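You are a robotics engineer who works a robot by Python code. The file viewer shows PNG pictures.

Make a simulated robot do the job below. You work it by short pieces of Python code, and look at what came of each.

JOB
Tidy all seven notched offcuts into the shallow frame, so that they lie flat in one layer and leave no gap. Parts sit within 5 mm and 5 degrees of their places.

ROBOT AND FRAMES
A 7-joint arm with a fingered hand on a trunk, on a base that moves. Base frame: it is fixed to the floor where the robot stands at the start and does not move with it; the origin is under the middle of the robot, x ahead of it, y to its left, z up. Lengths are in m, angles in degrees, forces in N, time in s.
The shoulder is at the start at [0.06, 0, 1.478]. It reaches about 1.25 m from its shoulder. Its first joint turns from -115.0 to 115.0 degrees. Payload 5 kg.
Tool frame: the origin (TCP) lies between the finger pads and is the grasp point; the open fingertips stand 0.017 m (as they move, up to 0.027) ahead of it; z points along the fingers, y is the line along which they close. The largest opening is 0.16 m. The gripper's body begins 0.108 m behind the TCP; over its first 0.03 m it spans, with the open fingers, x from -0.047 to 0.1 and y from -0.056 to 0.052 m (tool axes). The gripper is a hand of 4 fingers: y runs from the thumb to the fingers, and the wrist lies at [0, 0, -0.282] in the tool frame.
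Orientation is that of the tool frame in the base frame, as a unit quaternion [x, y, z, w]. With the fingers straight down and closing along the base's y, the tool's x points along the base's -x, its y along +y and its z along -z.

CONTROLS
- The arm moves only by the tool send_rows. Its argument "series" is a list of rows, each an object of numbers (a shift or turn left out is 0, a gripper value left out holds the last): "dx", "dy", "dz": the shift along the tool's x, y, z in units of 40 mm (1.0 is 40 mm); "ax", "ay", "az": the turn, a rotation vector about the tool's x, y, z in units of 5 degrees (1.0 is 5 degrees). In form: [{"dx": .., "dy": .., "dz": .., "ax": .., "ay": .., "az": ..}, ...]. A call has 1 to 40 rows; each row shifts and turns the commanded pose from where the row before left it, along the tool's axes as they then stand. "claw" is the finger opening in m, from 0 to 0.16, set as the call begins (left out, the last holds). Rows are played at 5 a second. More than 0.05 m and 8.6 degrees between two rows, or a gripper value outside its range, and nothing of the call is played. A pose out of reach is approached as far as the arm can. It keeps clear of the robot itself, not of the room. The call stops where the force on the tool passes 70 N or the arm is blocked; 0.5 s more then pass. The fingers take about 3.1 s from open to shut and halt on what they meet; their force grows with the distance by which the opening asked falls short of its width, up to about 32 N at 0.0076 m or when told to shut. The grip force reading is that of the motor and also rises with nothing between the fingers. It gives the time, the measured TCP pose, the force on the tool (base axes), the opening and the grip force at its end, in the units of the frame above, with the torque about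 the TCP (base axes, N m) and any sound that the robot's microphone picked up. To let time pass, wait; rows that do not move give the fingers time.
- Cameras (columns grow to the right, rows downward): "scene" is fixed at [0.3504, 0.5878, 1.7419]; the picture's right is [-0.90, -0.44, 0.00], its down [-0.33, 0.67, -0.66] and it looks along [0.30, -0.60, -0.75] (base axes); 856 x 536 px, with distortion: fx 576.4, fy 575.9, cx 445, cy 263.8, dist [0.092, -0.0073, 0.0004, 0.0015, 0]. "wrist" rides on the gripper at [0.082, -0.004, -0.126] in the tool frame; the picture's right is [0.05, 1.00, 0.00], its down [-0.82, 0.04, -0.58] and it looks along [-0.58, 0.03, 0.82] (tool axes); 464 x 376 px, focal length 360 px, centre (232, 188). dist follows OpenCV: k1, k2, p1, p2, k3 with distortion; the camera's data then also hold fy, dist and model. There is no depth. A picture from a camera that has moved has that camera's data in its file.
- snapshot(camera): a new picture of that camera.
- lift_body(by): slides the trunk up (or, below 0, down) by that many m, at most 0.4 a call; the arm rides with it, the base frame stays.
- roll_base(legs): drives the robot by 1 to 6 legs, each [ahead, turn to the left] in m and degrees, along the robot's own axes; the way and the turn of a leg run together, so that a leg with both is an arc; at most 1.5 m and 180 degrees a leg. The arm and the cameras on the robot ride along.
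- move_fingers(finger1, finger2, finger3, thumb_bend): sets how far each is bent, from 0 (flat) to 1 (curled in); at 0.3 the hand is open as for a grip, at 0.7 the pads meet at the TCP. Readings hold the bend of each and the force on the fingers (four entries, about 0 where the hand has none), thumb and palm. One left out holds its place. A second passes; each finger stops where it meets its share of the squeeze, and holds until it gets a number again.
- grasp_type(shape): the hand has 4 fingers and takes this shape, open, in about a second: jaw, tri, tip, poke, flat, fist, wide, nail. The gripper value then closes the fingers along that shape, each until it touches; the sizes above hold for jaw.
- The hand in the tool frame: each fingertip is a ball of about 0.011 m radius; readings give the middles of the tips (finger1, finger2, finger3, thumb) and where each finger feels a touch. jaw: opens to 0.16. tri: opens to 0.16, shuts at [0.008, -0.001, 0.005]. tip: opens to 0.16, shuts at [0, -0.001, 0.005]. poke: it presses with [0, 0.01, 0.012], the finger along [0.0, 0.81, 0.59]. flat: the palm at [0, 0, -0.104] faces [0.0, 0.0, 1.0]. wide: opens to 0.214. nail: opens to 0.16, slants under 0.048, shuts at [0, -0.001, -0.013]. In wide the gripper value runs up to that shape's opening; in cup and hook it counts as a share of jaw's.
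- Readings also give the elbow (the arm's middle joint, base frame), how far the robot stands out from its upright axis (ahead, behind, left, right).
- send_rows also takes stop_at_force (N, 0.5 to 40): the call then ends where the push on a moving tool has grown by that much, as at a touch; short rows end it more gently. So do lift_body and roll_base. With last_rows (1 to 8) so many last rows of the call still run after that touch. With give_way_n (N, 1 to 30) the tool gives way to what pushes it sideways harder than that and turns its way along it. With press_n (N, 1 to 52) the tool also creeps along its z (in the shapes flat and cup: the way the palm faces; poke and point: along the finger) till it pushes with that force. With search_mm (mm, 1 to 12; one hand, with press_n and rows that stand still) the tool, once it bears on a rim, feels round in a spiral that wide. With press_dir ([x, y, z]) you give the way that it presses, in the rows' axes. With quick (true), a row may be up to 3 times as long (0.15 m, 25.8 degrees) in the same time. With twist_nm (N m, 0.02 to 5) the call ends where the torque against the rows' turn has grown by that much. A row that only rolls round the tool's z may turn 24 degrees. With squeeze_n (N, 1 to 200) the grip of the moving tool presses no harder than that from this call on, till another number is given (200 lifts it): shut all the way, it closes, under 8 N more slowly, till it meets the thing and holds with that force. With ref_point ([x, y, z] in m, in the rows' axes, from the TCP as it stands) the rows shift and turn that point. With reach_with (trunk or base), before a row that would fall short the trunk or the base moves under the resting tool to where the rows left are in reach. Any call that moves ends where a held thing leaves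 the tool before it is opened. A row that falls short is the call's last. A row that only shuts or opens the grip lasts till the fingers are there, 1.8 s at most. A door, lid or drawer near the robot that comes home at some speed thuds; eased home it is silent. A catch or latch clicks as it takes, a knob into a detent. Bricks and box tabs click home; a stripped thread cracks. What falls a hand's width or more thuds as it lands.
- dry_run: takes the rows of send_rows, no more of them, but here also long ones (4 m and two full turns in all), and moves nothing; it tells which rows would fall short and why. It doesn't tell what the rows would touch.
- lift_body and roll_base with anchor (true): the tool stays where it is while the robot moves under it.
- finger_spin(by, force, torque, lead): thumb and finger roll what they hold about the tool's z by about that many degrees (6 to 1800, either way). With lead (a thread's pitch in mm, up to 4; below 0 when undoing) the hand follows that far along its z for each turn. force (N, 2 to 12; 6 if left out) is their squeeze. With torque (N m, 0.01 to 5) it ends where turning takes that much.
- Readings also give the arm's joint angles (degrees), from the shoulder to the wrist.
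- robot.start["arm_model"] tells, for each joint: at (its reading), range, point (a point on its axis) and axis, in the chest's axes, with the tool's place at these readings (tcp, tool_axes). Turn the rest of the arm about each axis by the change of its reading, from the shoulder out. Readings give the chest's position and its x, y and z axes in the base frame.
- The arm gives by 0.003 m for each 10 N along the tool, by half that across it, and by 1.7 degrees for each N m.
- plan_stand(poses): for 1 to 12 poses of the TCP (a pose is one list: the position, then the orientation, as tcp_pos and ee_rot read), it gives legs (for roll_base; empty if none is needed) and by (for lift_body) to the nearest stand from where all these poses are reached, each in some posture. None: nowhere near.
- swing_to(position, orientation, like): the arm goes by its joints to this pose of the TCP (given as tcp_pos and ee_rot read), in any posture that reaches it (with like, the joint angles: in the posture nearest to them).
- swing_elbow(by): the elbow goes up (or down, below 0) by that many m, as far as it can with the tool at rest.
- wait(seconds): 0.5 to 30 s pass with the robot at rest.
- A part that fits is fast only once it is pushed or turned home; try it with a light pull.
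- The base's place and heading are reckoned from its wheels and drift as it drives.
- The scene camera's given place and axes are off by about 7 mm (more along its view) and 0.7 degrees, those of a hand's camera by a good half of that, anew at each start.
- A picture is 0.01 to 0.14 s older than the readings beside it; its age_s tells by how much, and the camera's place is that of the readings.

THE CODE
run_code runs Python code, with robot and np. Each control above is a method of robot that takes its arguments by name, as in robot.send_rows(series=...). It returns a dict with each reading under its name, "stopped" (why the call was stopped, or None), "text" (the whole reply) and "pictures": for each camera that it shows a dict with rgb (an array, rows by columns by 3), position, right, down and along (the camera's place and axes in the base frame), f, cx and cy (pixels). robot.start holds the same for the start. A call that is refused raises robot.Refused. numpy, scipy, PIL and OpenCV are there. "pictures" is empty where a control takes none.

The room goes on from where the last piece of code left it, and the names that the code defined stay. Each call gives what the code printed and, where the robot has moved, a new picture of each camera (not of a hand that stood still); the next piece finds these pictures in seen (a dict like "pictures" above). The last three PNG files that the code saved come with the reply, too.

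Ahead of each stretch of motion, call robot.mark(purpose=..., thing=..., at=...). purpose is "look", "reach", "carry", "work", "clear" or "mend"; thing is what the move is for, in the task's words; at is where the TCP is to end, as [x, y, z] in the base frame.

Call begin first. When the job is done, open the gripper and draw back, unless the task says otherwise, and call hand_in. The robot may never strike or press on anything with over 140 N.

Request:
begin()

```text
The code runs in /workdir/runs/start0.
time: 0.0
tcp_pos: [0.2778, -0.3417, 1.1717]
ee_rot: [0.001, 1.0, 0.0, 0.0]
ft_force: [-0.7, 0.5, 0.6]
ft_torque: [-0.03, 0.02, -0.01]
grip_width: 0.1602
grip_force: 0.0
shape: jaw
bend: [0.3, 0.3, 0.3, 0.3]
finger forces: [0.1, 0.0, 0.1, 0.0, 0.0, 0.1]
fingertips: [[0.0306, 0.0902, 0.0066], [0.0001, 0.09, 0.0077], [-0.03, 0.0905, 0.007], [0.0005, -0.0919, 0.0034]]
joint angles: [72.5, 29.1, 16.4, 140.7, -35.4, 13.7, -113.4]
elbow: [0.156, -0.2617, 1.8914]
trunk travel left (down, up): [-0.833, 0.157]
robot x, y, heading: [0.0016, 0.0039, 0.1]
stands out: [0.34, 0.31, 0.35, 0.45]
chest position: [-0.0004, -0.0003, 1.4782]
chest axes: [[1.0, 0.0, 0.0], [0.0, 1.0, 0.0001], [0.0, -0.0001, 1.0]]
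at 0 s; pictures: scene, wrist
```

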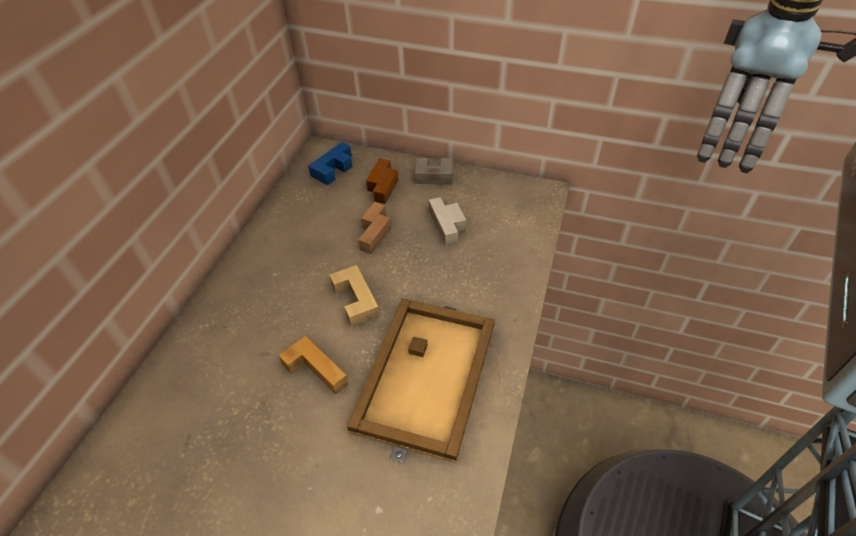

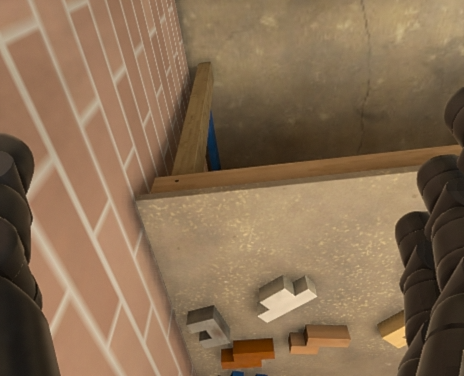

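```python
import cv2, json
from PIL import Image
s=robot.start
print(s.keys())
for k,v in s['pictures'].items():
    print(k,{a:b for a,b in v.items() if a!='rgb'})
print(s['arm_model'])
sc=s['pictures']['scene']['rgb']
Image.fromarray(sc[125:270,290:490]).resize((1400,1015),Image.BICUBIC).save('a.png')
Image.fromarray(sc[250:480,260:510]).resize((1250,1150),Image.BICUBIC).save('b.png')
w=s['pictures']['wrist']['rgb']
Image.fromarray(w[240:376,160:420]).resize((1300,680),Image.BICUBIC).save('c.png')
```

```text
dict_keys(['stopped', 'text', 'time', 'tcp_pos', 'ee_rot', 'ft_force', 'ft_torque', 'grip_width', 'grip_force', 'shape', 'bend', 'finger forces', 'fingertips', 'joint angles', 'elbow', 'trunk travel left (down, up)', 'robot x, y, heading', 'stands out', 'chest position', 'chest axes', 'pictures', 'arm_model'])
scene {'position': array([0.3504, 0.5878, 1.7419]), 'right': array([-0.896, -0.444,  0.   ]), 'down': array([-0.3317,  0.6695, -0.6646]), 'along': array([ 0.2951, -0.5955, -0.7472]), 'f': 576.4, 'cx': 445.0, 'cy': 263.8, 'fy': 575.9, 'dist': array([ 0.092 , -0.0073,  0.0004,  0.0015,  0.    ]), 'model': 'radial', 'age_s': 0.048}
wrist {'position': array([ 0.1959, -0.3474,  1.2981]), 'right': array([-0.0516,  0.9987,  0.0011]), 'down': array([0.815 , 0.0415, 0.5781]), 'along': array([ 0.5772,  0.0307, -0.816 ]), 'f': 360.2, 'cx': 232.0, 'cy': 188.0, 'age_s': 0.045}
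{'at': [72.49, 29.1, 16.36, 140.69, -35.45, 13.67, -113.43], 'range': [[-112.0, 112.0], [-18.0, 155.0], [-147.0, 147.0], [2.0, 147.0], [-164.0, 164.0], [-115.0, 115.0], [-172.0, 172.0]], 'point': [[0.06, 0.0001, -0.0999], [0.06, 0.0001, 0.0001], [0.0819, -0.0693, 0.1309], [0.1555, -0.2622, 0.4161], [0.2089, -0.3127, 0.2811], [0.2768, -0.3421, -0.0233], [0.2768, -0.3421, -0.0933]], 'axis': [[0.0, -0.0001, -1.0], [0.9537, 0.3009, 0.0], [0.1463, -0.4638, 0.8738], [0.841, 0.5234, 0.137], [0.2167, -0.094, -0.9717], [0.3976, 0.9176, 0.0], [-0.0001, 0.0, -1.0]], 'slides': [False, False, False, False, False, False, False], 'tcp': [0.2768, -0.3421, -0.3051], 'tool_axes': [[-1.0, 0.0, 0.0001], [0.0, 1.0, 0.0], [-0.0001, 0.0, -1.0]]}
at 0 s; pictures: a.png, b.png, c.png
```

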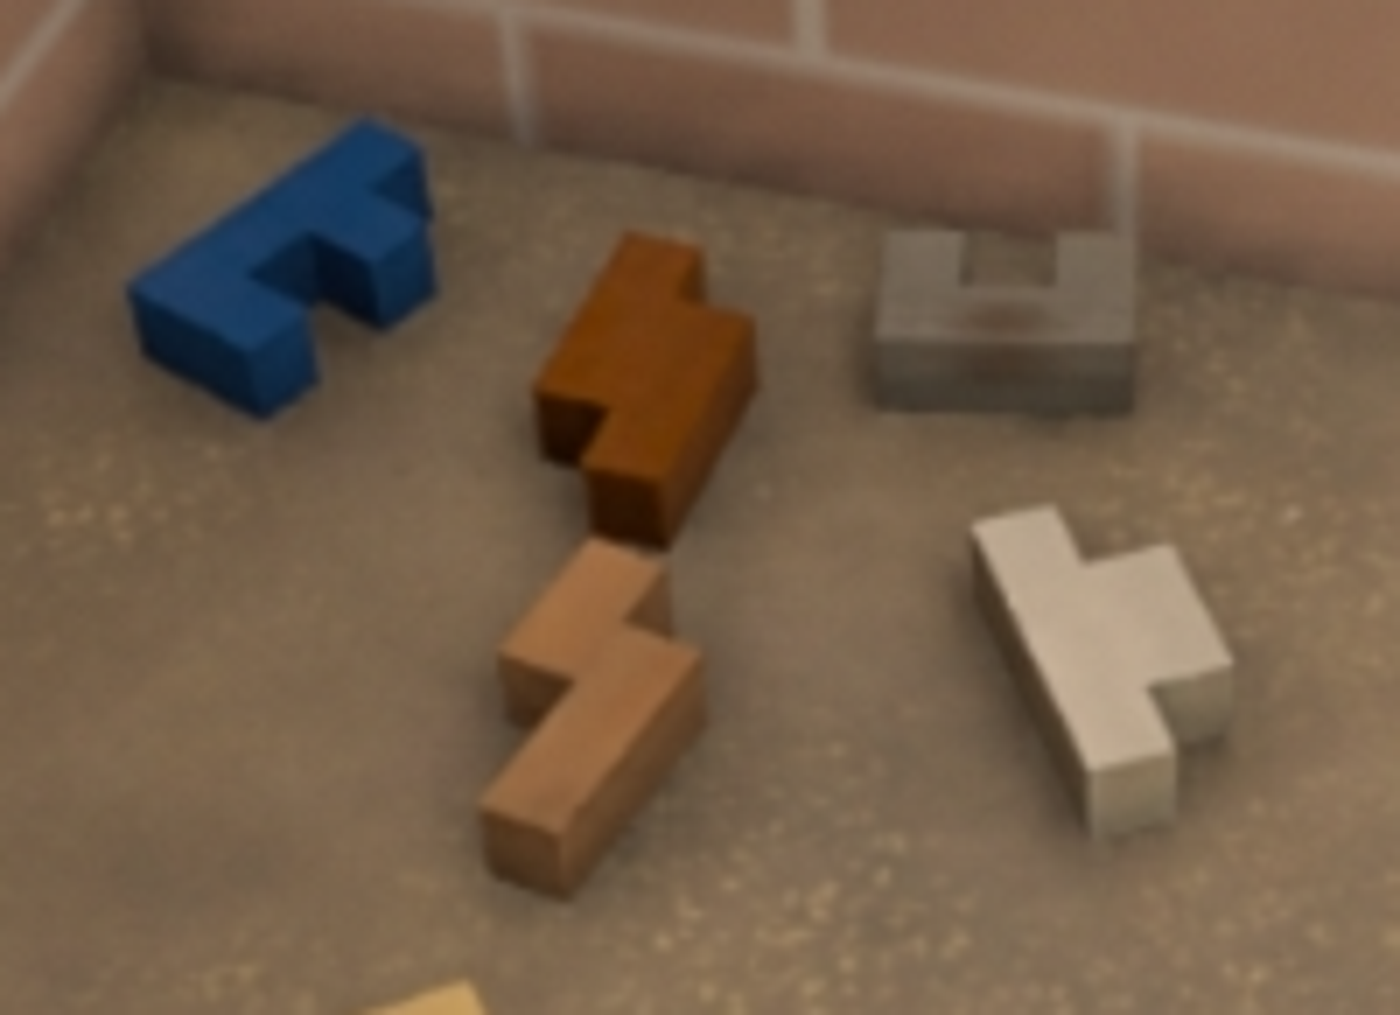

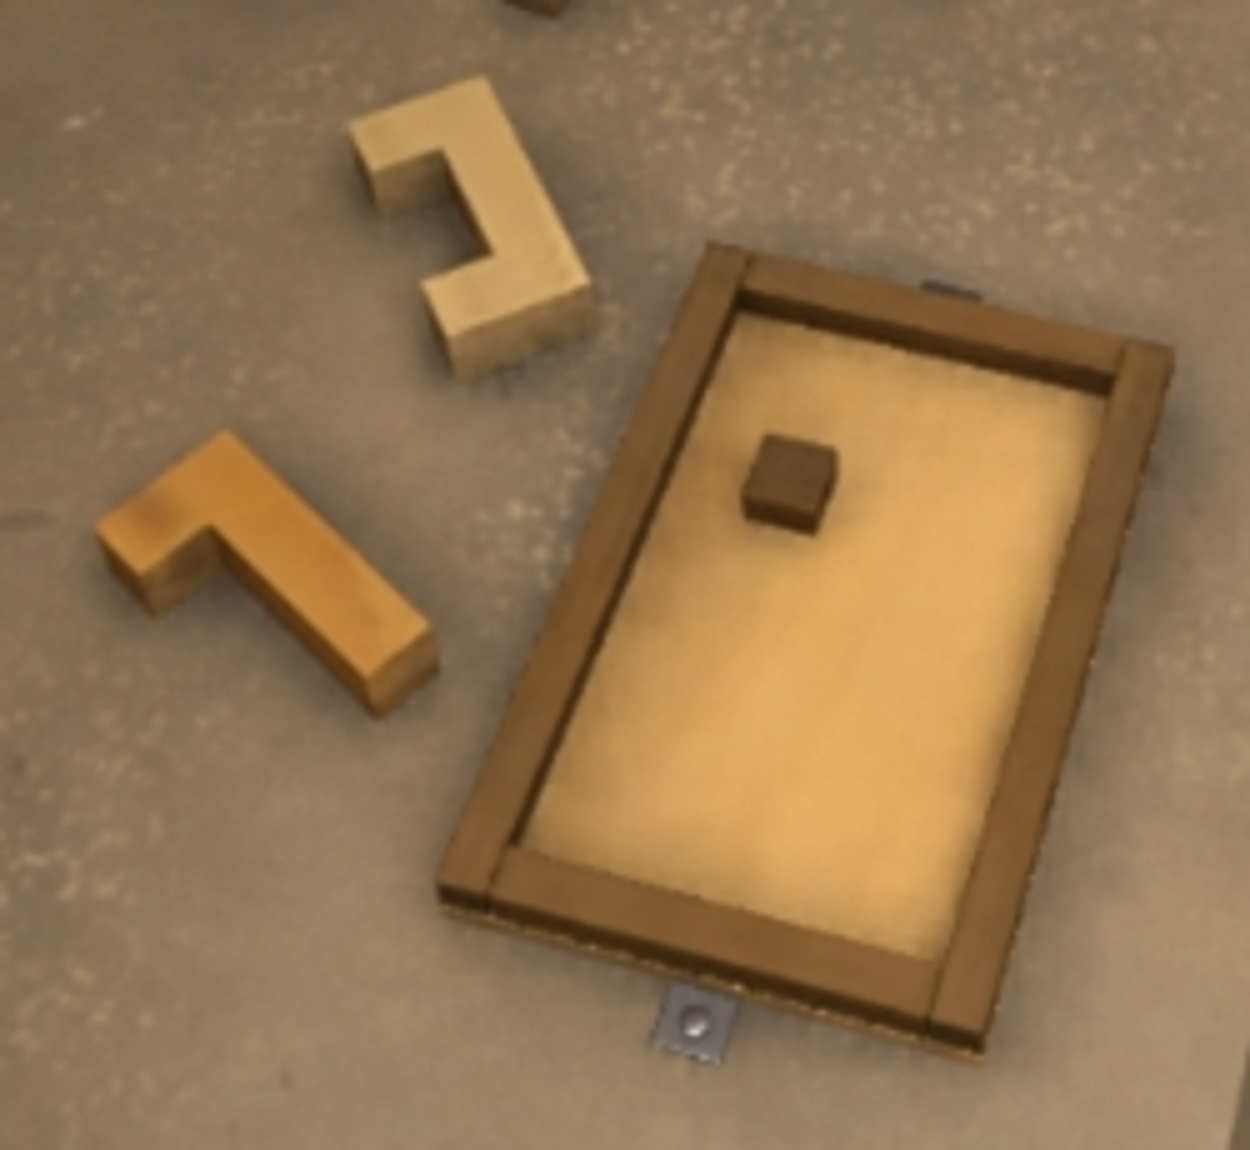

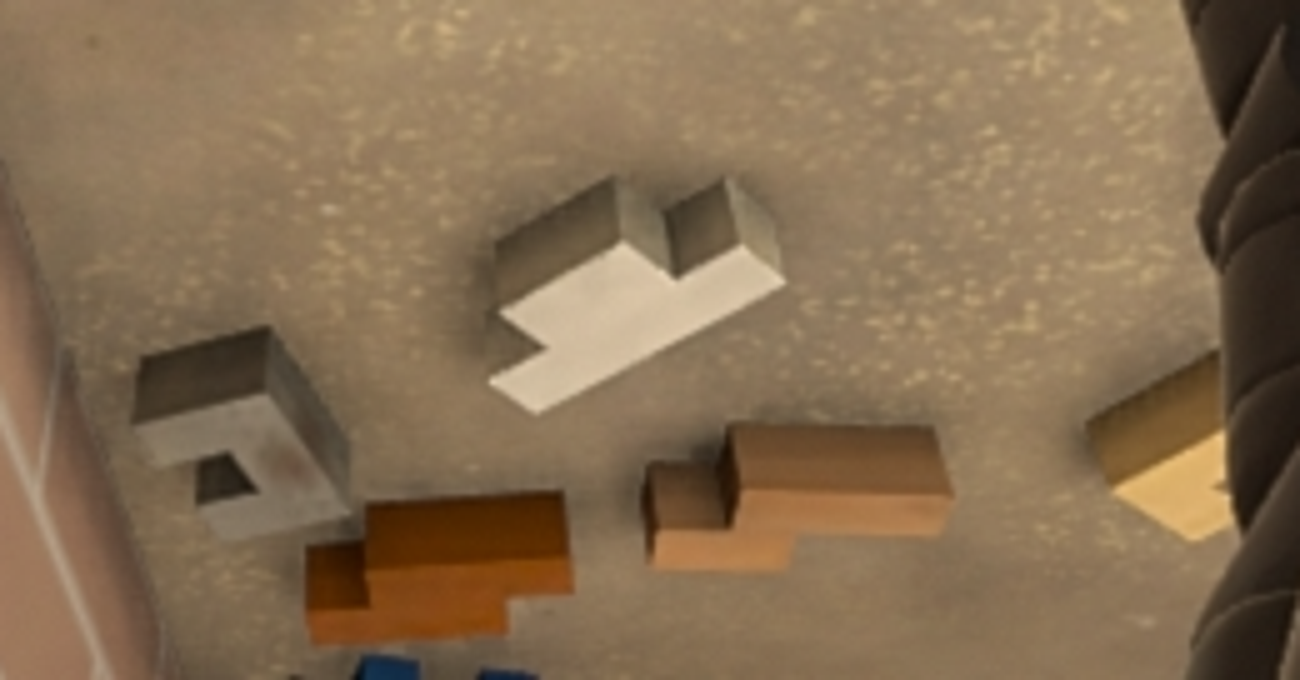

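```python
from scipy.spatial.transform import Rotation as Rot
from scipy.optimize import least_squares
def avg(cam,n=8):
    ps=[robot.snapshot(camera=cam)['pictures'][cam] for _ in range(n)]
    p=dict(ps[-1]); p['rgb']=np.mean([q['rgb'].astype(float) for q in ps],0)
    return p
S0=avg('scene'); W0=avg('wrist')
print(np.abs(S0['rgb']-sc).mean())
def KD(p):
    K=np.array([[p['f'],0,p['cx']],[0,p.get('fy',p['f']),p['cy']],[0,0,1.]])
    return K,np.array(p.get('dist',np.zeros(5)),float)
def Rm(p):
    R=np.array([p['right'],p['down'],p['along']],float)
    u,_,vt=np.linalg.svd(R); return u@vt
def ray(p,uv):
    K,D=KD(p); uv=np.array(uv,float).reshape(-1,1,2)
    n=cv2.undistortPoints(uv,K,D).reshape(-1,2)
    d=np.c_[n,np.ones(len(n))]@Rm(p); return d/np.linalg.norm(d,axis=1)[:,None]
def onz(p,uv,z):
    d=ray(p,uv); o=np.array(p['position']); return o+d*((z-o[2])/d[:,2])[:,None]
def proj(p,X):
    K,D=KD(p); X=(np.array(X,float).reshape(-1,3)-p['position'])@Rm(p).T
    x=X[:,0]/X[:,2]; y=X[:,1]/X[:,2]; r=x*x+y*y
    k=1+D[0]*r+D[1]*r*r
    xd=x*k+2*D[2]*x*y+D[3]*(r+2*x*x); yd=y*k+D[2]*(r+2*y*y)+2*D[3]*x*y
    return np.c_[K[0,0]*xd+K[0,2],K[1,1]*yd+K[1,2]]
def tri(ps,uvs):
    A=np.zeros((3,3));b=np.zeros(3)
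    for p,uv in zip(ps,uvs):
        d=ray(p,uv)[0]; M=np.eye(3)-np.outer(d,d); A+=M;b+=M@p['position']
    X=np.linalg.solve(A,b); return X,[proj(p,X)[0]-uv for p,uv in zip(ps,uvs)]
A=lambda x,y:np.array([290+x/7-.5,125+y/7-.5]); B=lambda x,y:np.array([260+x/5-.5,250+y/5-.5]); C=lambda x,y:np.array([160+x/5-.5,240+y/5-.5])
prs=[(A(972,524),C(538,414)),(A(1054,505),C(488,382)),(A(1172,544),C(499,314)),(A(1233,663),C(623,240)),(A(1172,752),C(743,245)),(A(1088,770),C(787,283)),(A(1172,822),C(727,177)),(A(703,652),C(738,490)),(A(563,833),C(953,495)),(A(1135,342),C(268,393)),(A(1133,413),C(270,326))]
for a,c in prs: 
    X,e=tri([S0,W0],[a,c]); print(X.round(4),np.round(e,1).tolist())
```

```text
0.6464075468161529
[ 0.8052 -0.2488  0.8831] [[0.3, 1.0], [-0.5, 1.1]]
[ 0.7868 -0.2696  0.8821] [[0.3, 0.9], [-0.5, 1.0]]
[ 0.7452 -0.2694  0.8826] [[0.3, 0.8], [-0.4, 1.0]]
[ 0.7049 -0.2295  0.8813] [[0.5, 1.2], [-0.7, 1.5]]
[ 0.705  -0.1866  0.8815] [[0.5, 1.2], [-0.6, 1.5]]
[ 0.7236 -0.1676  0.8827] [[0.5, 1.2], [-0.6, 1.5]]
[ 0.7047 -0.1873  0.8508] [[0.6, 1.2], [-0.6, 1.4]]
[ 0.8533 -0.1624  0.8816] [[0.3, 0.8], [-0.4, 0.9]]
[ 0.8504 -0.076   0.8833] [[0.4, 1.0], [-0.4, 1.0]]
[ 0.7988 -0.353   0.8818] [[0.3, 1.0], [-0.6, 1.1]]
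[ 0.7995 -0.3535  0.8509] [[0.3, 0.9], [-0.5, 1.1]]
at 0 s; pictures: none, as the robot has not moved
```

```python
def rect(p,z,x0,x1,y0,y1,res=0.0005):
    # up = +x, left = +y
    xs=np.arange(x1,x0,-res); ys=np.arange(y1,y0,-res)
    X,Y=np.meshgrid(xs,ys,indexing='ij')
    uv=proj(p,np.c_[X.ravel(),Y.ravel(),np.full(X.size,z)]).reshape(*X.shape,2).astype(np.float32)
    return np.clip(cv2.remap(p['rgb'].astype(np.float32),uv[...,0],uv[...,1],cv2.INTER_CUBIC),0,255).astype(np.uint8)
Image.fromarray(rect(S0,0.882,0.4,1.15,-0.5,0.4,0.0007)).save('a.png')
tops={
'blue':[A(129,290),A(367,116),A(421,147),A(371,187),A(425,219),A(372,262),A(310,231),A(250,274),A(309,305),A(250,347)],
'brown':[A(630,230),A(699,243),A(680,298),A(753,316),A(663,476),A(583,463),A(610,404),A(534,390)],
'grey':[A(888,231),A(963,231),A(960,286),A(1057,286),A(1057,232),A(1137,232),A(1135,342),A(873,339)],
'white':[A(972,524),A(1054,505),A(1085,565),A(1172,544),A(1233,663),A(1145,686),A(1172,752),A(1088,770)],
'tan':[A(595,537),A(667,557),A(624,623),A(703,652),A(563,833),A(480,807),A(574,679),A(498,654)],
'yellow':[B(348,124),B(484,75),B(590,279),B(451,337),B(421,285),B(494,254),B(444,149),B(373,172)],
'orange':[B(94,529),B(227,428),B(433,625),B(367,678),B(212,524),B(141,577)]}
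for k,v in tops.items():
    P=onz(S0,v,0.882)[:,:2]; d=np.roll(P,-1,0)-P
    print(k,P.round(4).tolist()); print('  ',(np.linalg.norm(d,axis=1)*1000).round(1),np.degrees(np.arctan2(d[:,1],d[:,0])).round(1))
for z in [0.865,0.87,0.875]:
  for nm,v in dict(outer=[B(709,241),B(1174,349),B(985,1040),B(438,884)],inner=[B(738,289),B(1115,375),B(934,962),B(507,846)],post=[B(764,434),B(837,448),B(820,508),B(743,490)]).items():
    P=onz(S0,v,z)[:,:2]; d=np.roll(P,-1,0)-P
    print(z,nm,P.round(4).tolist()); print('  ',(np.linalg.norm(d,axis=1)*1000).round(1),np.degrees(np.arctan2(d[:,1],d[:,0])).round(1))
print(onz(S0,[[311,136],[569,182],[497,535],[15,535]],0.851))
```

```text
blue [[1.1126, -0.2296], [1.0944, -0.3458], [1.0682, -0.3393], [1.0714, -0.3127], [1.0455, -0.3061], [1.0489, -0.2785], [1.0766, -0.2831], [1.0817, -0.2548], [1.0551, -0.25], [1.0603, -0.2231]]
   [117.6  27.   26.8  26.7  27.8  28.1  28.8  27.   27.4  52.7] [-98.9 166.2  83.2 165.8  83.   -9.4  79.8 169.8  79.   -7.1]
brown [[0.9803, -0.3322], [0.9559, -0.3366], [0.9469, -0.3085], [0.9205, -0.3112], [0.9069, -0.2287], [0.933, -0.2227], [0.9401, -0.2514], [0.9658, -0.2464]]
   [24.8 29.6 26.6 83.6 26.8 29.6 26.2 87.1] [-169.8  107.6 -174.1   99.4   13.   -76.1   11.2  -80.4]
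grey [[0.9017, -0.3709], [0.8788, -0.3823], [0.8661, -0.3558], [0.837, -0.3702], [0.8499, -0.396], [0.8256, -0.408], [0.8008, -0.3557], [0.8792, -0.3185]]
   [25.5 29.4 32.5 28.8 27.2 57.9 86.7 57. ] [-153.6  115.6 -153.6  -63.3 -153.7  115.3   25.4  -66.8]
white [[0.8079, -0.2525], [0.7887, -0.272], [0.7674, -0.2513], [0.7472, -0.2721], [0.7072, -0.2318], [0.727, -0.2108], [0.7074, -0.189], [0.7266, -0.171]]
   [ 27.4  29.7  29.1  56.8  28.8  29.4  26.3 115.1] [-134.5  135.8 -134.1  134.8   46.7  131.8   43.1  -45. ]
tan [[0.9115, -0.1942], [0.8865, -0.1962], [0.8832, -0.1643], [0.855, -0.164], [0.8534, -0.0791], [0.8808, -0.0773], [0.8842, -0.1362], [0.9106, -0.1353]]
   [25.  32.1 28.3 84.9 27.5 59.  26.5 58.9] [-175.3   95.9  179.3   91.1    3.7  -86.8    2.   -89.2]
yellow [[0.8813, 0.028], [0.8475, -0.0174], [0.7571, 0.052], [0.7891, 0.0976], [0.8122, 0.0822], [0.7957, 0.0577], [0.8407, 0.0222], [0.8589, 0.0441]]
   [ 56.6 113.9  55.8  27.8  29.6  57.4  28.5  27.6] [-126.7  142.5   55.   -33.7 -124.   -38.2   50.4  -35.9]
orange [[0.855, 0.2216], [0.8388, 0.1668], [0.7288, 0.2025], [0.7375, 0.2291], [0.8197, 0.2022], [0.8287, 0.2302]]
   [ 57.1 115.7  28.   86.5  29.4  27.7] [-106.4  162.1   71.9  -18.1   72.1  -18.1]
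0.865 outer [[0.7335, 0.0051], [0.5523, -0.0273], [0.5018, 0.2425], [0.6825, 0.2742]]
   [184.1 274.5 183.5 273.9] [-169.8  100.6   10.   -79.3]
0.865 inner [[0.7122, 0.0205], [0.5672, -0.0066], [0.527, 0.227], [0.6695, 0.2533]]
   [147.5 237.1 144.9 236.7] [-169.4   99.8   10.5  -79.6]
0.865 post [[0.6715, 0.0746], [0.6447, 0.0682], [0.6383, 0.0936], [0.6667, 0.0992]]
   [27.5 26.3 28.9 25.1] [-166.5  104.2   11.   -79. ]
0.87 outer [[0.7313, 0.0084], [0.5511, -0.0238], [0.5009, 0.2444], [0.6806, 0.276]]
   [183.  272.9 182.4 272.4] [-169.8  100.6   10.   -79.3]
0.87 inner [[0.7101, 0.0238], [0.566, -0.0032], [0.526, 0.2291], [0.6677, 0.2553]]
   [146.6 235.7 144.  235.3] [-169.4   99.8   10.5  -79.6]
0.87 post [[0.6697, 0.0775], [0.6431, 0.0711], [0.6366, 0.0965], [0.6649, 0.102]]
   [27.4 26.1 28.8 24.9] [-166.5  104.2   11.   -79. ]
0.875 outer [[0.7291, 0.0118], [0.55, -0.0203], [0.5, 0.2464], [0.6787, 0.2778]]
   [182.  271.4 181.4 270.8] [-169.8  100.6   10.   -79.3]
0.875 inner [[0.708, 0.027], [0.5647, 0.0002], [0.525, 0.2311], [0.6659, 0.2572]]
   [145.8 234.4 143.2 234. ] [-169.4   99.8   10.5  -79.6]
0.875 post [[0.6678, 0.0804], [0.6414, 0.0741], [0.635, 0.0993], [0.6631, 0.1047]]
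   [27.2 26.  28.6 24.8] [-166.5  104.2   11.   -79. ]
[[ 1.20262901 -0.36171954  0.851     ]
 [ 0.55560277 -0.48235317  0.851     ]
 [ 0.40378002  0.31241567  0.851     ]
 [ 1.01680483  0.60097621  0.851     ]]
at 0 s; pictures: a.png
```

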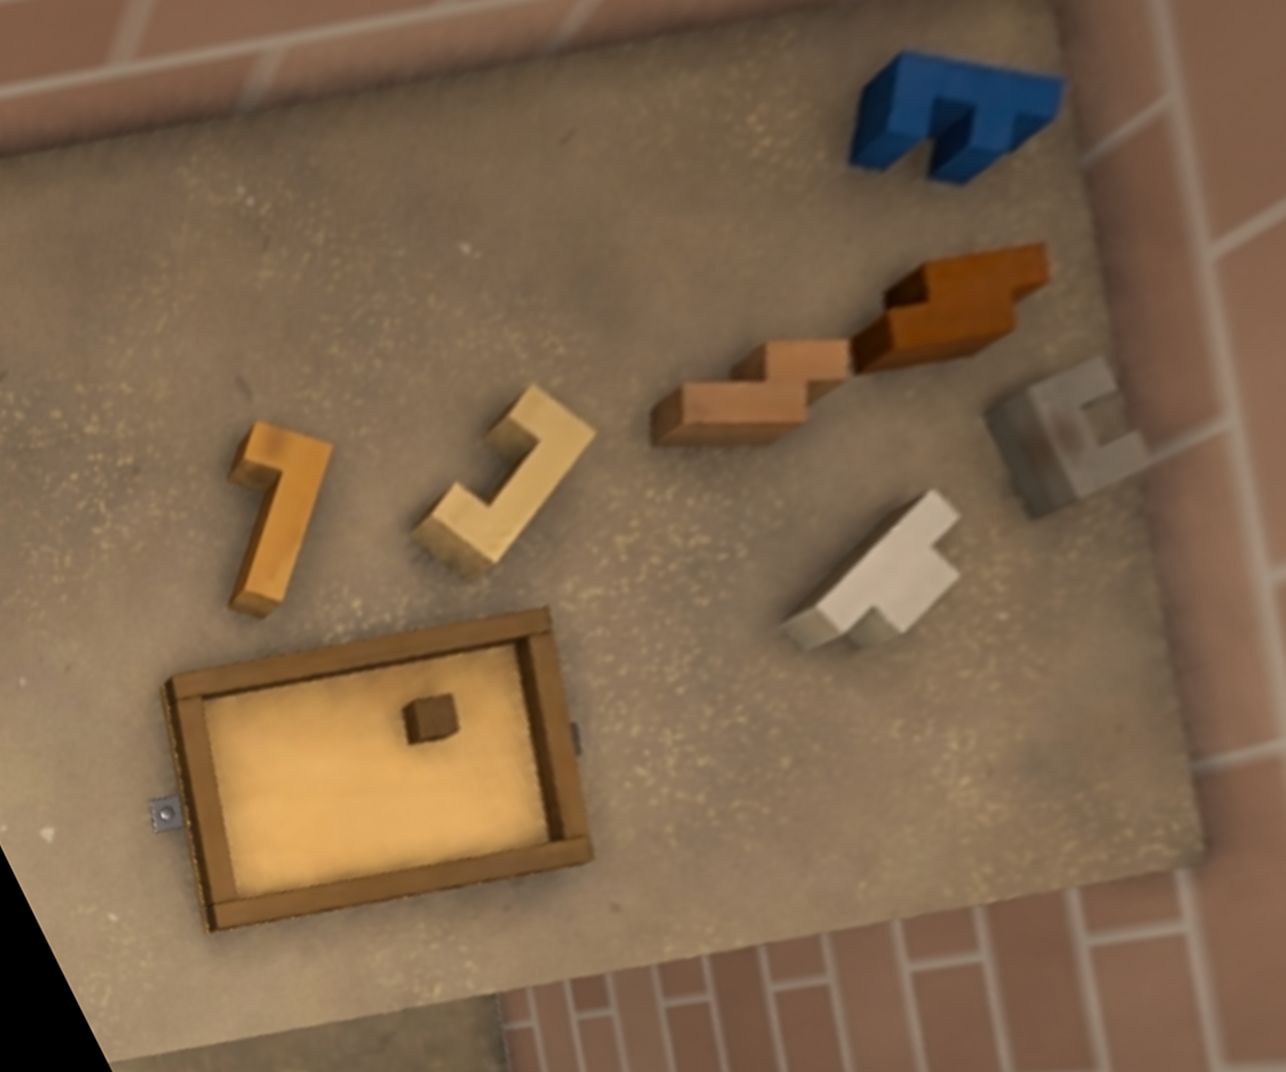

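```python
from matplotlib.path import Path as MP
```

```text
Traceback (most recent call last):
  File "code4", line 2, in <module>
    from matplotlib.path import Path as MP
ModuleNotFoundError: No module named 'matplotlib'
at 0 s; pictures: none, as the robot has not moved
```

```python
c=0.029
def R2(a): a=np.radians(a); return np.array([[np.cos(a),-np.sin(a)],[np.sin(a),np.cos(a)]])
pieces={}
for k,v in tops.items():
    P=onz(S0,v,0.882)[:,:2]; d=np.roll(P,-1,0)-P; L=np.linalg.norm(d,axis=1)
    an=np.arctan2(d[:,1],d[:,0]); a=np.degrees(np.angle(np.sum(L**2*np.exp(4j*an)))/4)
    Q=P@R2(a); 
    if np.ptp(Q[:,1])>np.ptp(Q[:,0]): a+=90; Q=P@R2(a)
    G=np.round((Q-Q.min(0))/0.0285).astype(int)
    cells=[(i,j) for i in range(G[:,0].max()) for j in range(G[:,1].max()) if cv2.pointPolygonTest(G.astype(np.float32),(i+.5,j+.5),False)>0]
    o=R2(a)@(Q-G*c).mean(0)
    pieces[k]=dict(cells=cells,G=G,o=o,a=a)
    print(k,round(a,1),o.round(4),cells,G.tolist())
def solve(flip=False):
    pl={}
    for k,p in pieces.items():
        pl[k]=[];sn=set()
        for f in ([0,1] if flip else [0]):
          for r in range(4):
            M=np.round(R2(90*r)).astype(int); cc=np.array(p['cells'])+.5
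            if f: cc=cc*[1,-1]
            q=cc@M.T
            for i in range(-5,11):
              for j in range(-5,14):
                t=frozenset(map(tuple,np.floor(q+[i,j]).astype(int).tolist()))
                if all(0<=x<5 and 0<=y<8 and (x,y)!=(3,2) for x,y in t) and t not in sn:
                    sn.add(t); pl[k].append((t,r,(i,j),f))
    sols=[]
    def rec(free,left,cur):
        if not left: sols.append(dict(cur)); return
        f=min(free,key=lambda z:(z[1],z[0]))
        for k in left:
            for e in pl[k]:
                if f in e[0] and e[0]<=free: rec(free-e[0],left-{k},cur+[(k,e)])
    rec(frozenset((x,y) for x in range(5) for y in range(8))-{(3,2)},frozenset(pieces),[])
    return sols
sols=solve(); print(len(sols),len(solve(True)))
for so in sols:
    g=[['##']*8 for _ in range(5)]
    for k,e in so.items():
        for x,y in e[0]: g[4-x][7-y]=k[:2]
    print('\n'.join(' '.join(r) for r in g)); print({k:(e[1],e[2],round((10+90*e[1]-pieces[k]['a']+180)%360-180)) for k,e in so.items()})
```

```text
blue 81.0 [ 1.0967 -0.345 ] [(0, 0), (1, 0), (1, 1), (2, 0), (3, 0), (3, 1)] [[4, 0], [0, 0], [0, 1], [1, 1], [1, 2], [2, 2], [2, 1], [3, 1], [3, 2], [4, 2]]
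brown 100.1 [ 0.9824 -0.3317] [(0, 0), (1, 0), (1, 1), (2, 0), (2, 1), (3, 1)] [[0, 0], [0, 1], [1, 1], [1, 2], [4, 2], [4, 1], [3, 1], [3, 0]]
grey 25.2 [ 0.8248 -0.4079] [(0, 0), (0, 1), (1, 1), (2, 0), (2, 1)] [[3, 0], [2, 0], [2, 1], [1, 1], [1, 0], [0, 0], [0, 2], [3, 2]]
white 134.9 [ 0.8089 -0.2519] [(0, 0), (1, 0), (1, 1), (2, 0), (2, 1), (3, 0)] [[0, 0], [0, 1], [1, 1], [1, 2], [3, 2], [3, 1], [4, 1], [4, 0]]
tan 91.9 [ 0.9138 -0.1931] [(0, 0), (1, 0), (1, 1), (2, 1), (3, 1)] [[0, 0], [0, 1], [1, 1], [1, 2], [4, 2], [4, 1], [2, 1], [2, 0]]
yellow -37.0 [0.7547 0.0518] [(0, 0), (0, 1), (1, 0), (2, 0), (3, 0), (3, 1)] [[4, 2], [4, 0], [0, 0], [0, 2], [1, 2], [1, 1], [3, 1], [3, 2]]
orange -17.8 [0.7281 0.2018] [(0, 0), (1, 0), (2, 0), (3, 0), (3, 1)] [[4, 2], [4, 0], [0, 0], [0, 1], [3, 1], [3, 2]]
0 1
at 0 s; pictures: none, as the robot has not moved
```

```python
sols=solve(True)
for so in sols:
    g=[['##']*8 for _ in range(5)]
    for k,e in so.items():
        for x,y in e[0]: g[4-x][7-y]=k[:2]
    print('\n'.join(' '.join(r) for r in g)); print({k:(e[1],e[2],e[3],round((10+90*e[1]-pieces[k]['a']+180)%360-180)) for k,e in so.items()})
Image.fromarray(np.clip(S0['rgb'][125:270,290:490]*1.4,0,255).astype(np.uint8)).resize((1400,1015),Image.LANCZOS).save('a.png')
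Image.fromarray(np.clip(S0['rgb'][285:475,335:505]*1.0,0,255).astype(np.uint8)).resize((170*7,190*7),Image.LANCZOS).save('b.png')
Image.fromarray(np.clip(S0['rgb'][0:536,600:856]*1.0,0,255).astype(np.uint8)).resize((256*3,536*3),Image.LANCZOS).save('c.png')
```

```text
wh br br br or or or or
wh wh br br br ## ta or
wh wh ye ye ye ye ta ta
wh bl ye bl gr ye gr ta
bl bl bl bl gr gr gr ta
{'tan': (2, (4, 2), 0, 98), 'orange': (3, (5, 4), 1, -62), 'grey': (1, (2, 1), 0, 75), 'yellow': (1, (3, 2), 0, 137), 'brown': (1, (3, 3), 1, 0), 'blue': (3, (0, 8), 0, -161), 'white': (2, (5, 8), 0, 55)}
at 0 s; pictures: a.png, b.png, c.png
```

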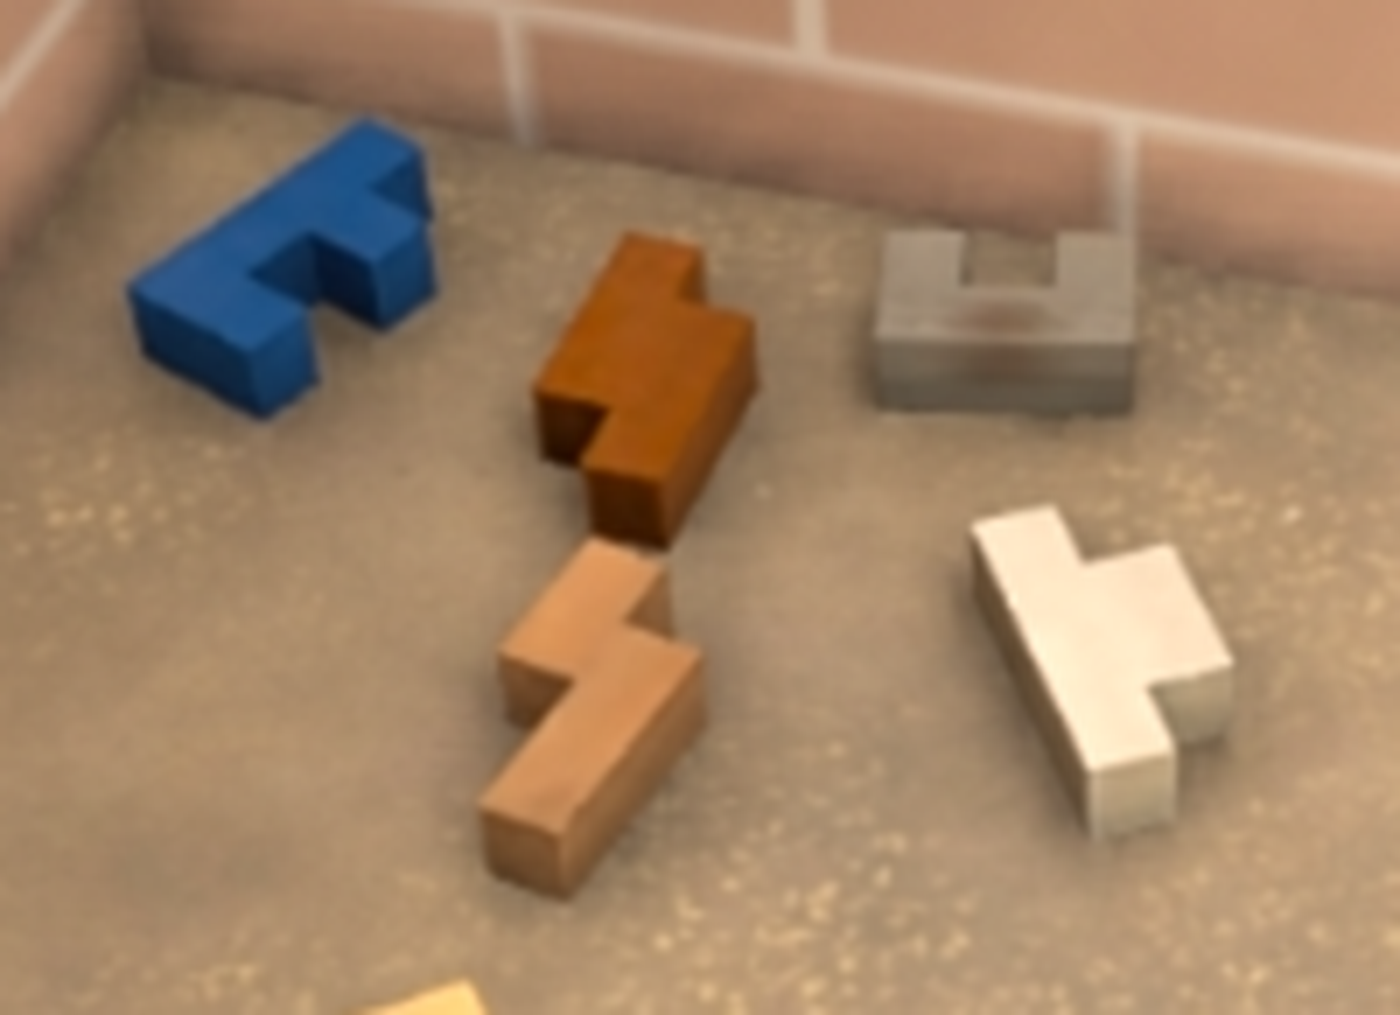

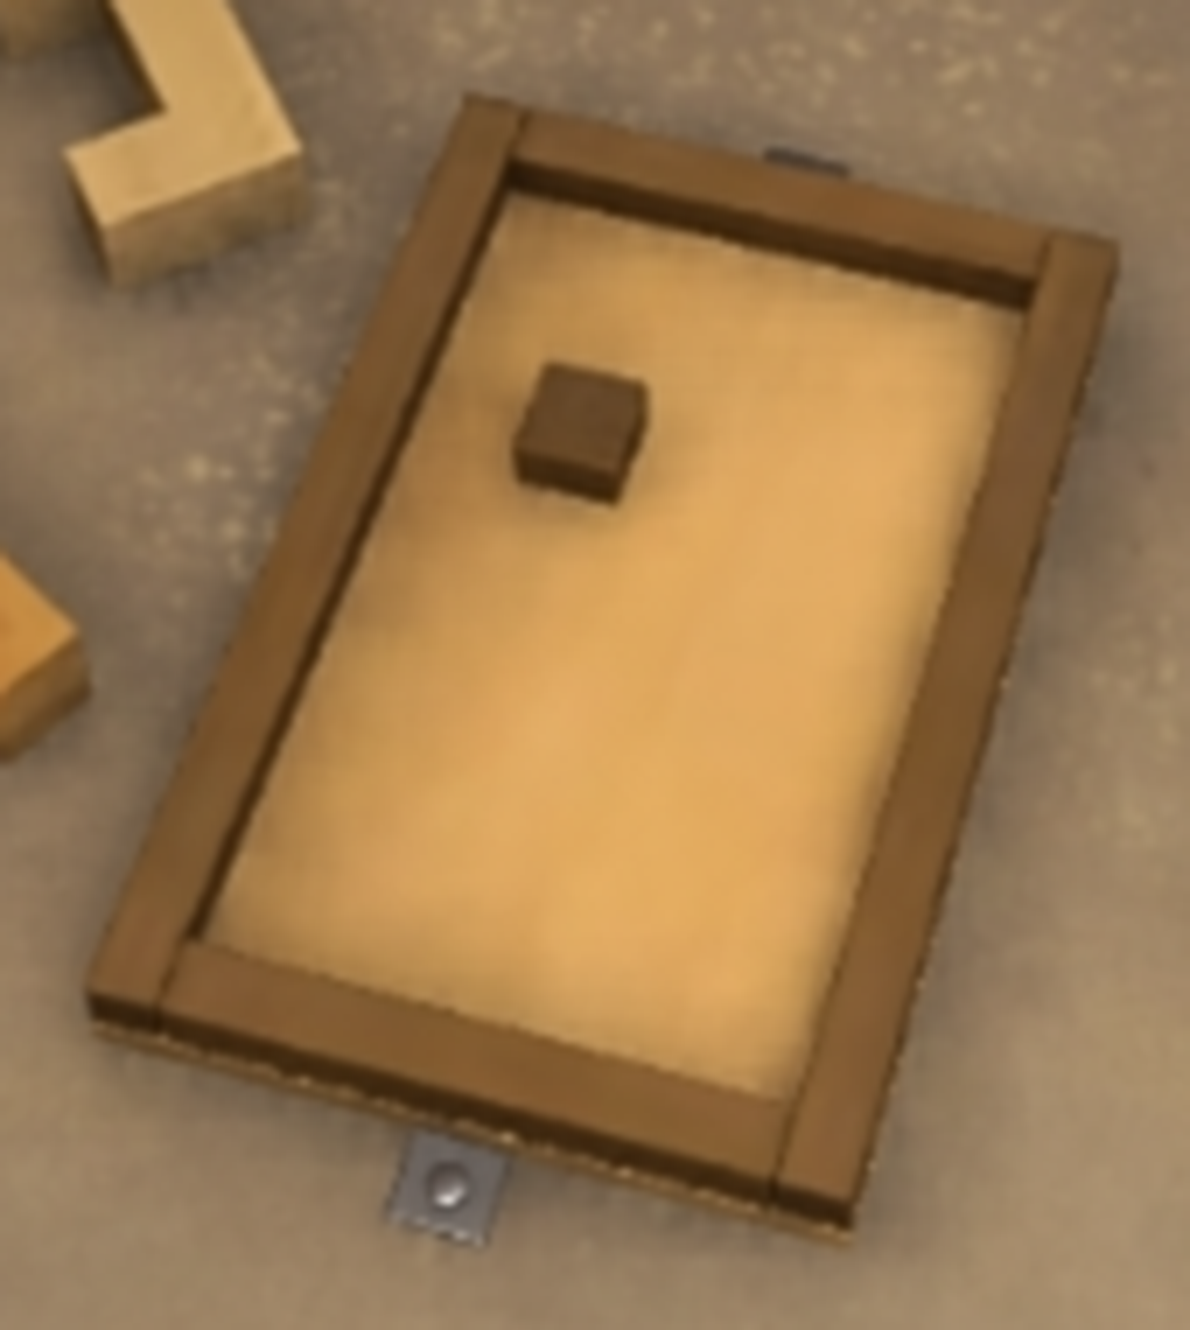

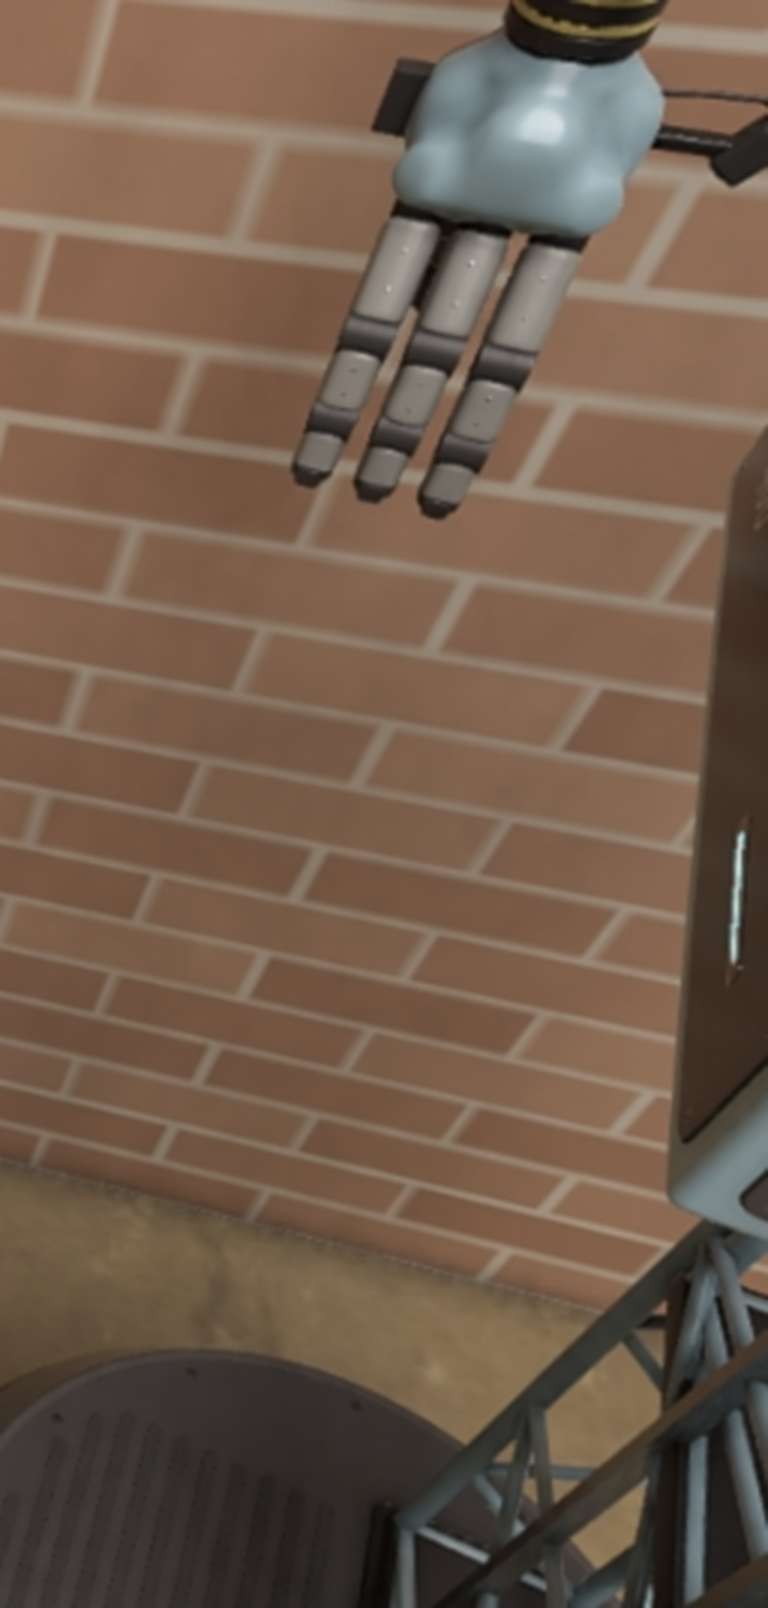

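```python
np.set_printoptions(suppress=True,linewidth=170,precision=4)
am=robot.start['arm_model']
AP=np.array(am['point']);AX=np.array(am['axis']);AX/=np.linalg.norm(AX,axis=1)[:,None];Q0=np.array(am['at']);RNG=np.array(am['range'])
def fk(q,chest=None,full=False):
    R=np.eye(3);t=np.zeros(3);pts=[]
    for i in range(7):
        pts.append(R@AP[i]+t)
        Ri=Rot.from_rotvec(AX[i]*np.radians(q[i]-Q0[i])).as_matrix()
        t=t+R@(AP[i]-Ri@AP[i]);R=R@Ri
    p=R@np.array(am['tcp'])+t;Rt=R@np.array(am['tool_axes']).T
    if chest is not None:
        p=chest[1]@p+chest[0];Rt=chest[1]@Rt;pts=[chest[1]@x+chest[0] for x in pts]
    return (p,Rt,np.array(pts)) if full else (p,Rt)
def down(yaw,tilt=0,roll=0):
    # yaw: heading of tool y (thumb->fingers) ; tilt>0 : camera side goes up
    a=np.radians(yaw);y=np.array([np.cos(a),np.sin(a),0]);z=np.array([0,0,-1.]);x=np.cross(y,z)
    return np.c_[x,y,z]@Rot.from_euler('y',tilt,degrees=True).as_matrix()@Rot.from_euler('x',roll,degrees=True).as_matrix()
print(down(90,30))
def pose7(p,R): return list(map(float,p))+list(map(float,Rot.from_matrix(R).as_quat()))
ps=[pose7([1.094,-0.271,0.875],down(-9)),pose7([1.094,-0.271,0.98],down(-9)),pose7([0.55,0.16,0.875],down(190)),pose7([0.68,0.09,0.875],down(10)),pose7([0.846,-0.35,0.875],down(205)),pose7([0.8,0.19,0.875],down(72))]
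print(robot.plan_stand(poses=ps))
print(robot.start['text'])
for z in [0.9,1.0,1.1,1.2,1.3]: print(z,onz(S0,[[826,402],[845,412],[843,160]],z))
for z in [0.2,0.3]: print(z,onz(S0,[[558,520],[600,463],[670,450],[770,485]],z))
print(W0['position'],Rm(W0))
```

```text
[[-0.866  0.    -0.5  ]
 [ 0.     1.     0.   ]
 [ 0.5    0.    -0.866]]
{'stopped': None, 'text': 'legs: [[0.0, -11.3], [0.3824, 0.0], [0.0, 11.3]]\nby: 0.0', 'legs': [[0.0, -11.3], [0.3824, 0.0], [0.0, 11.3]], 'by': 0.0, 'pictures': {}}
time: 0.0
tcp_pos: [0.2778, -0.3417, 1.1717]
ee_rot: [0.001, 1.0, 0.0, 0.0]
ft_force: [-0.7, 0.5, 0.6]
ft_torque: [-0.03, 0.02, -0.01]
grip_width: 0.1602
grip_force: 0.0
shape: jaw
bend: [0.3, 0.3, 0.3, 0.3]
finger forces: [0.1, 0.0, 0.1, 0.0, 0.0, 0.1]
fingertips: [[0.0306, 0.0902, 0.0066], [0.0001, 0.09, 0.0077], [-0.03, 0.0905, 0.007], [0.0005, -0.0919, 0.0034]]
joint angles: [72.5, 29.1, 16.4, 140.7, -35.4, 13.7, -113.4]
elbow: [0.156, -0.2617, 1.8914]
trunk travel left (down, up): [-0.833, 0.157]
robot x, y, heading: [0.0016, 0.0039, 0.1]
stands out: [0.34, 0.31, 0.35, 0.45]
chest position: [-0.0004, -0.0003, 1.4782]
chest axes: [[1.0, 0.0, 0.0], [0.0, 1.0, 0.0001], [0.0, -0.0001, 1.0]]
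0.9 [[ 0.0241 -0.0882  0.9   ]
 [-0.001  -0.0827  0.9   ]
 [ 0.0308 -0.7503  0.9   ]]
1.0 [[ 0.0629 -0.0079  1.    ]
 [ 0.0407 -0.003   1.    ]
 [ 0.0688 -0.5913  1.    ]]
1.1 [[ 0.1016  0.0724  1.1   ]
 [ 0.0825  0.0766  1.1   ]
 [ 0.1067 -0.4324  1.1   ]]
1.2 [[ 0.1404  0.1527  1.2   ]
 [ 0.1242  0.1562  1.2   ]
 [ 0.1447 -0.2735  1.2   ]]
1.3 [[ 0.1791  0.233   1.3   ]
 [ 0.1659  0.2359  1.3   ]
 [ 0.1827 -0.1145  1.3   ]]
0.2 [[ 0.3191  0.0091  0.2   ]
 [ 0.2647 -0.1811  0.2   ]
 [ 0.107  -0.3035  0.2   ]
 [-0.1351 -0.3269  0.2   ]]
0.3 [[ 0.3211  0.0467  0.3   ]
 [ 0.2702 -0.1312  0.3   ]
 [ 0.1228 -0.2457  0.3   ]
 [-0.1037 -0.2676  0.3   ]]
[ 0.1959 -0.3474  1.2981] [[-0.0516  0.9987  0.0011]
 [ 0.815   0.0415  0.578 ]
 [ 0.5772  0.0307 -0.816 ]]
at 0 s; pictures: scene, wrist
```

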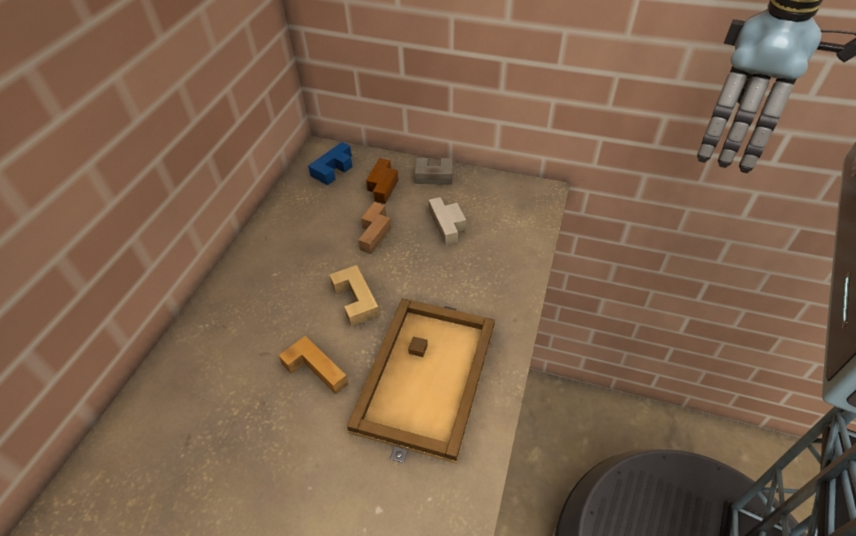

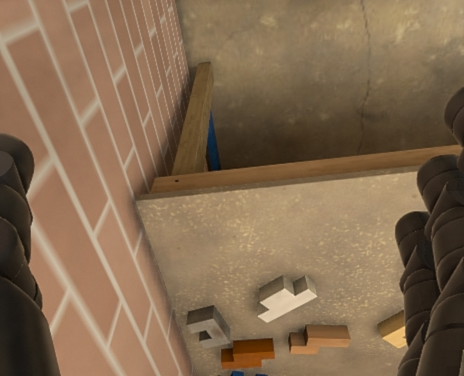

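```python
def rows_between(p0,R0,wps):
    rows=[];p=np.array(p0,float);R=np.array(R0)
    for p1,R1 in wps:
        d=R.T@(np.array(p1)-p)/0.04; a=np.degrees(Rot.from_matrix(R.T@R1).as_rotvec())/5
        rows.append(dict(dx=float(d[0]),dy=float(d[1]),dz=float(d[2]),ax=float(a[0]),ay=float(a[1]),az=float(a[2])))
        p=np.array(p1,float);R=R1
    return rows
p0=np.array(robot.start['tcp_pos']);R0=Rot.from_quat(robot.start['ee_rot']).as_matrix()
for d in [0.2,0.23,0.26,0.3]:
    r=robot.dry_run(series=rows_between(p0,R0,[([0.8-d,-0.2,1.0],down(45)),([1.094-d,-0.271,0.97],down(-9)),([1.094-d,-0.271,0.875],down(-9))]))
    print(d,r['text'])
```

```text
0.2 every row is in reach
fingertips at the last pose, as now bent (base frame): [[0.986, -0.255, 0.869], [0.982, -0.284, 0.869], [0.977, -0.314, 0.869], [0.802, -0.256, 0.872]]
0.23 every row is in reach
fingertips at the last pose, as now bent (base frame): [[0.956, -0.255, 0.869], [0.952, -0.284, 0.869], [0.947, -0.314, 0.869], [0.772, -0.256, 0.872]]
0.26 every row is in reach
fingertips at the last pose, as now bent (base frame): [[0.926, -0.255, 0.869], [0.922, -0.284, 0.869], [0.917, -0.314, 0.869], [0.742, -0.256, 0.872]]
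0.3 every row is in reach
fingertips at the last pose, as now bent (base frame): [[0.886, -0.255, 0.869], [0.882, -0.284, 0.869], [0.877, -0.314, 0.869], [0.702, -0.256, 0.872]]
at 0 s; pictures: scene, wrist
```

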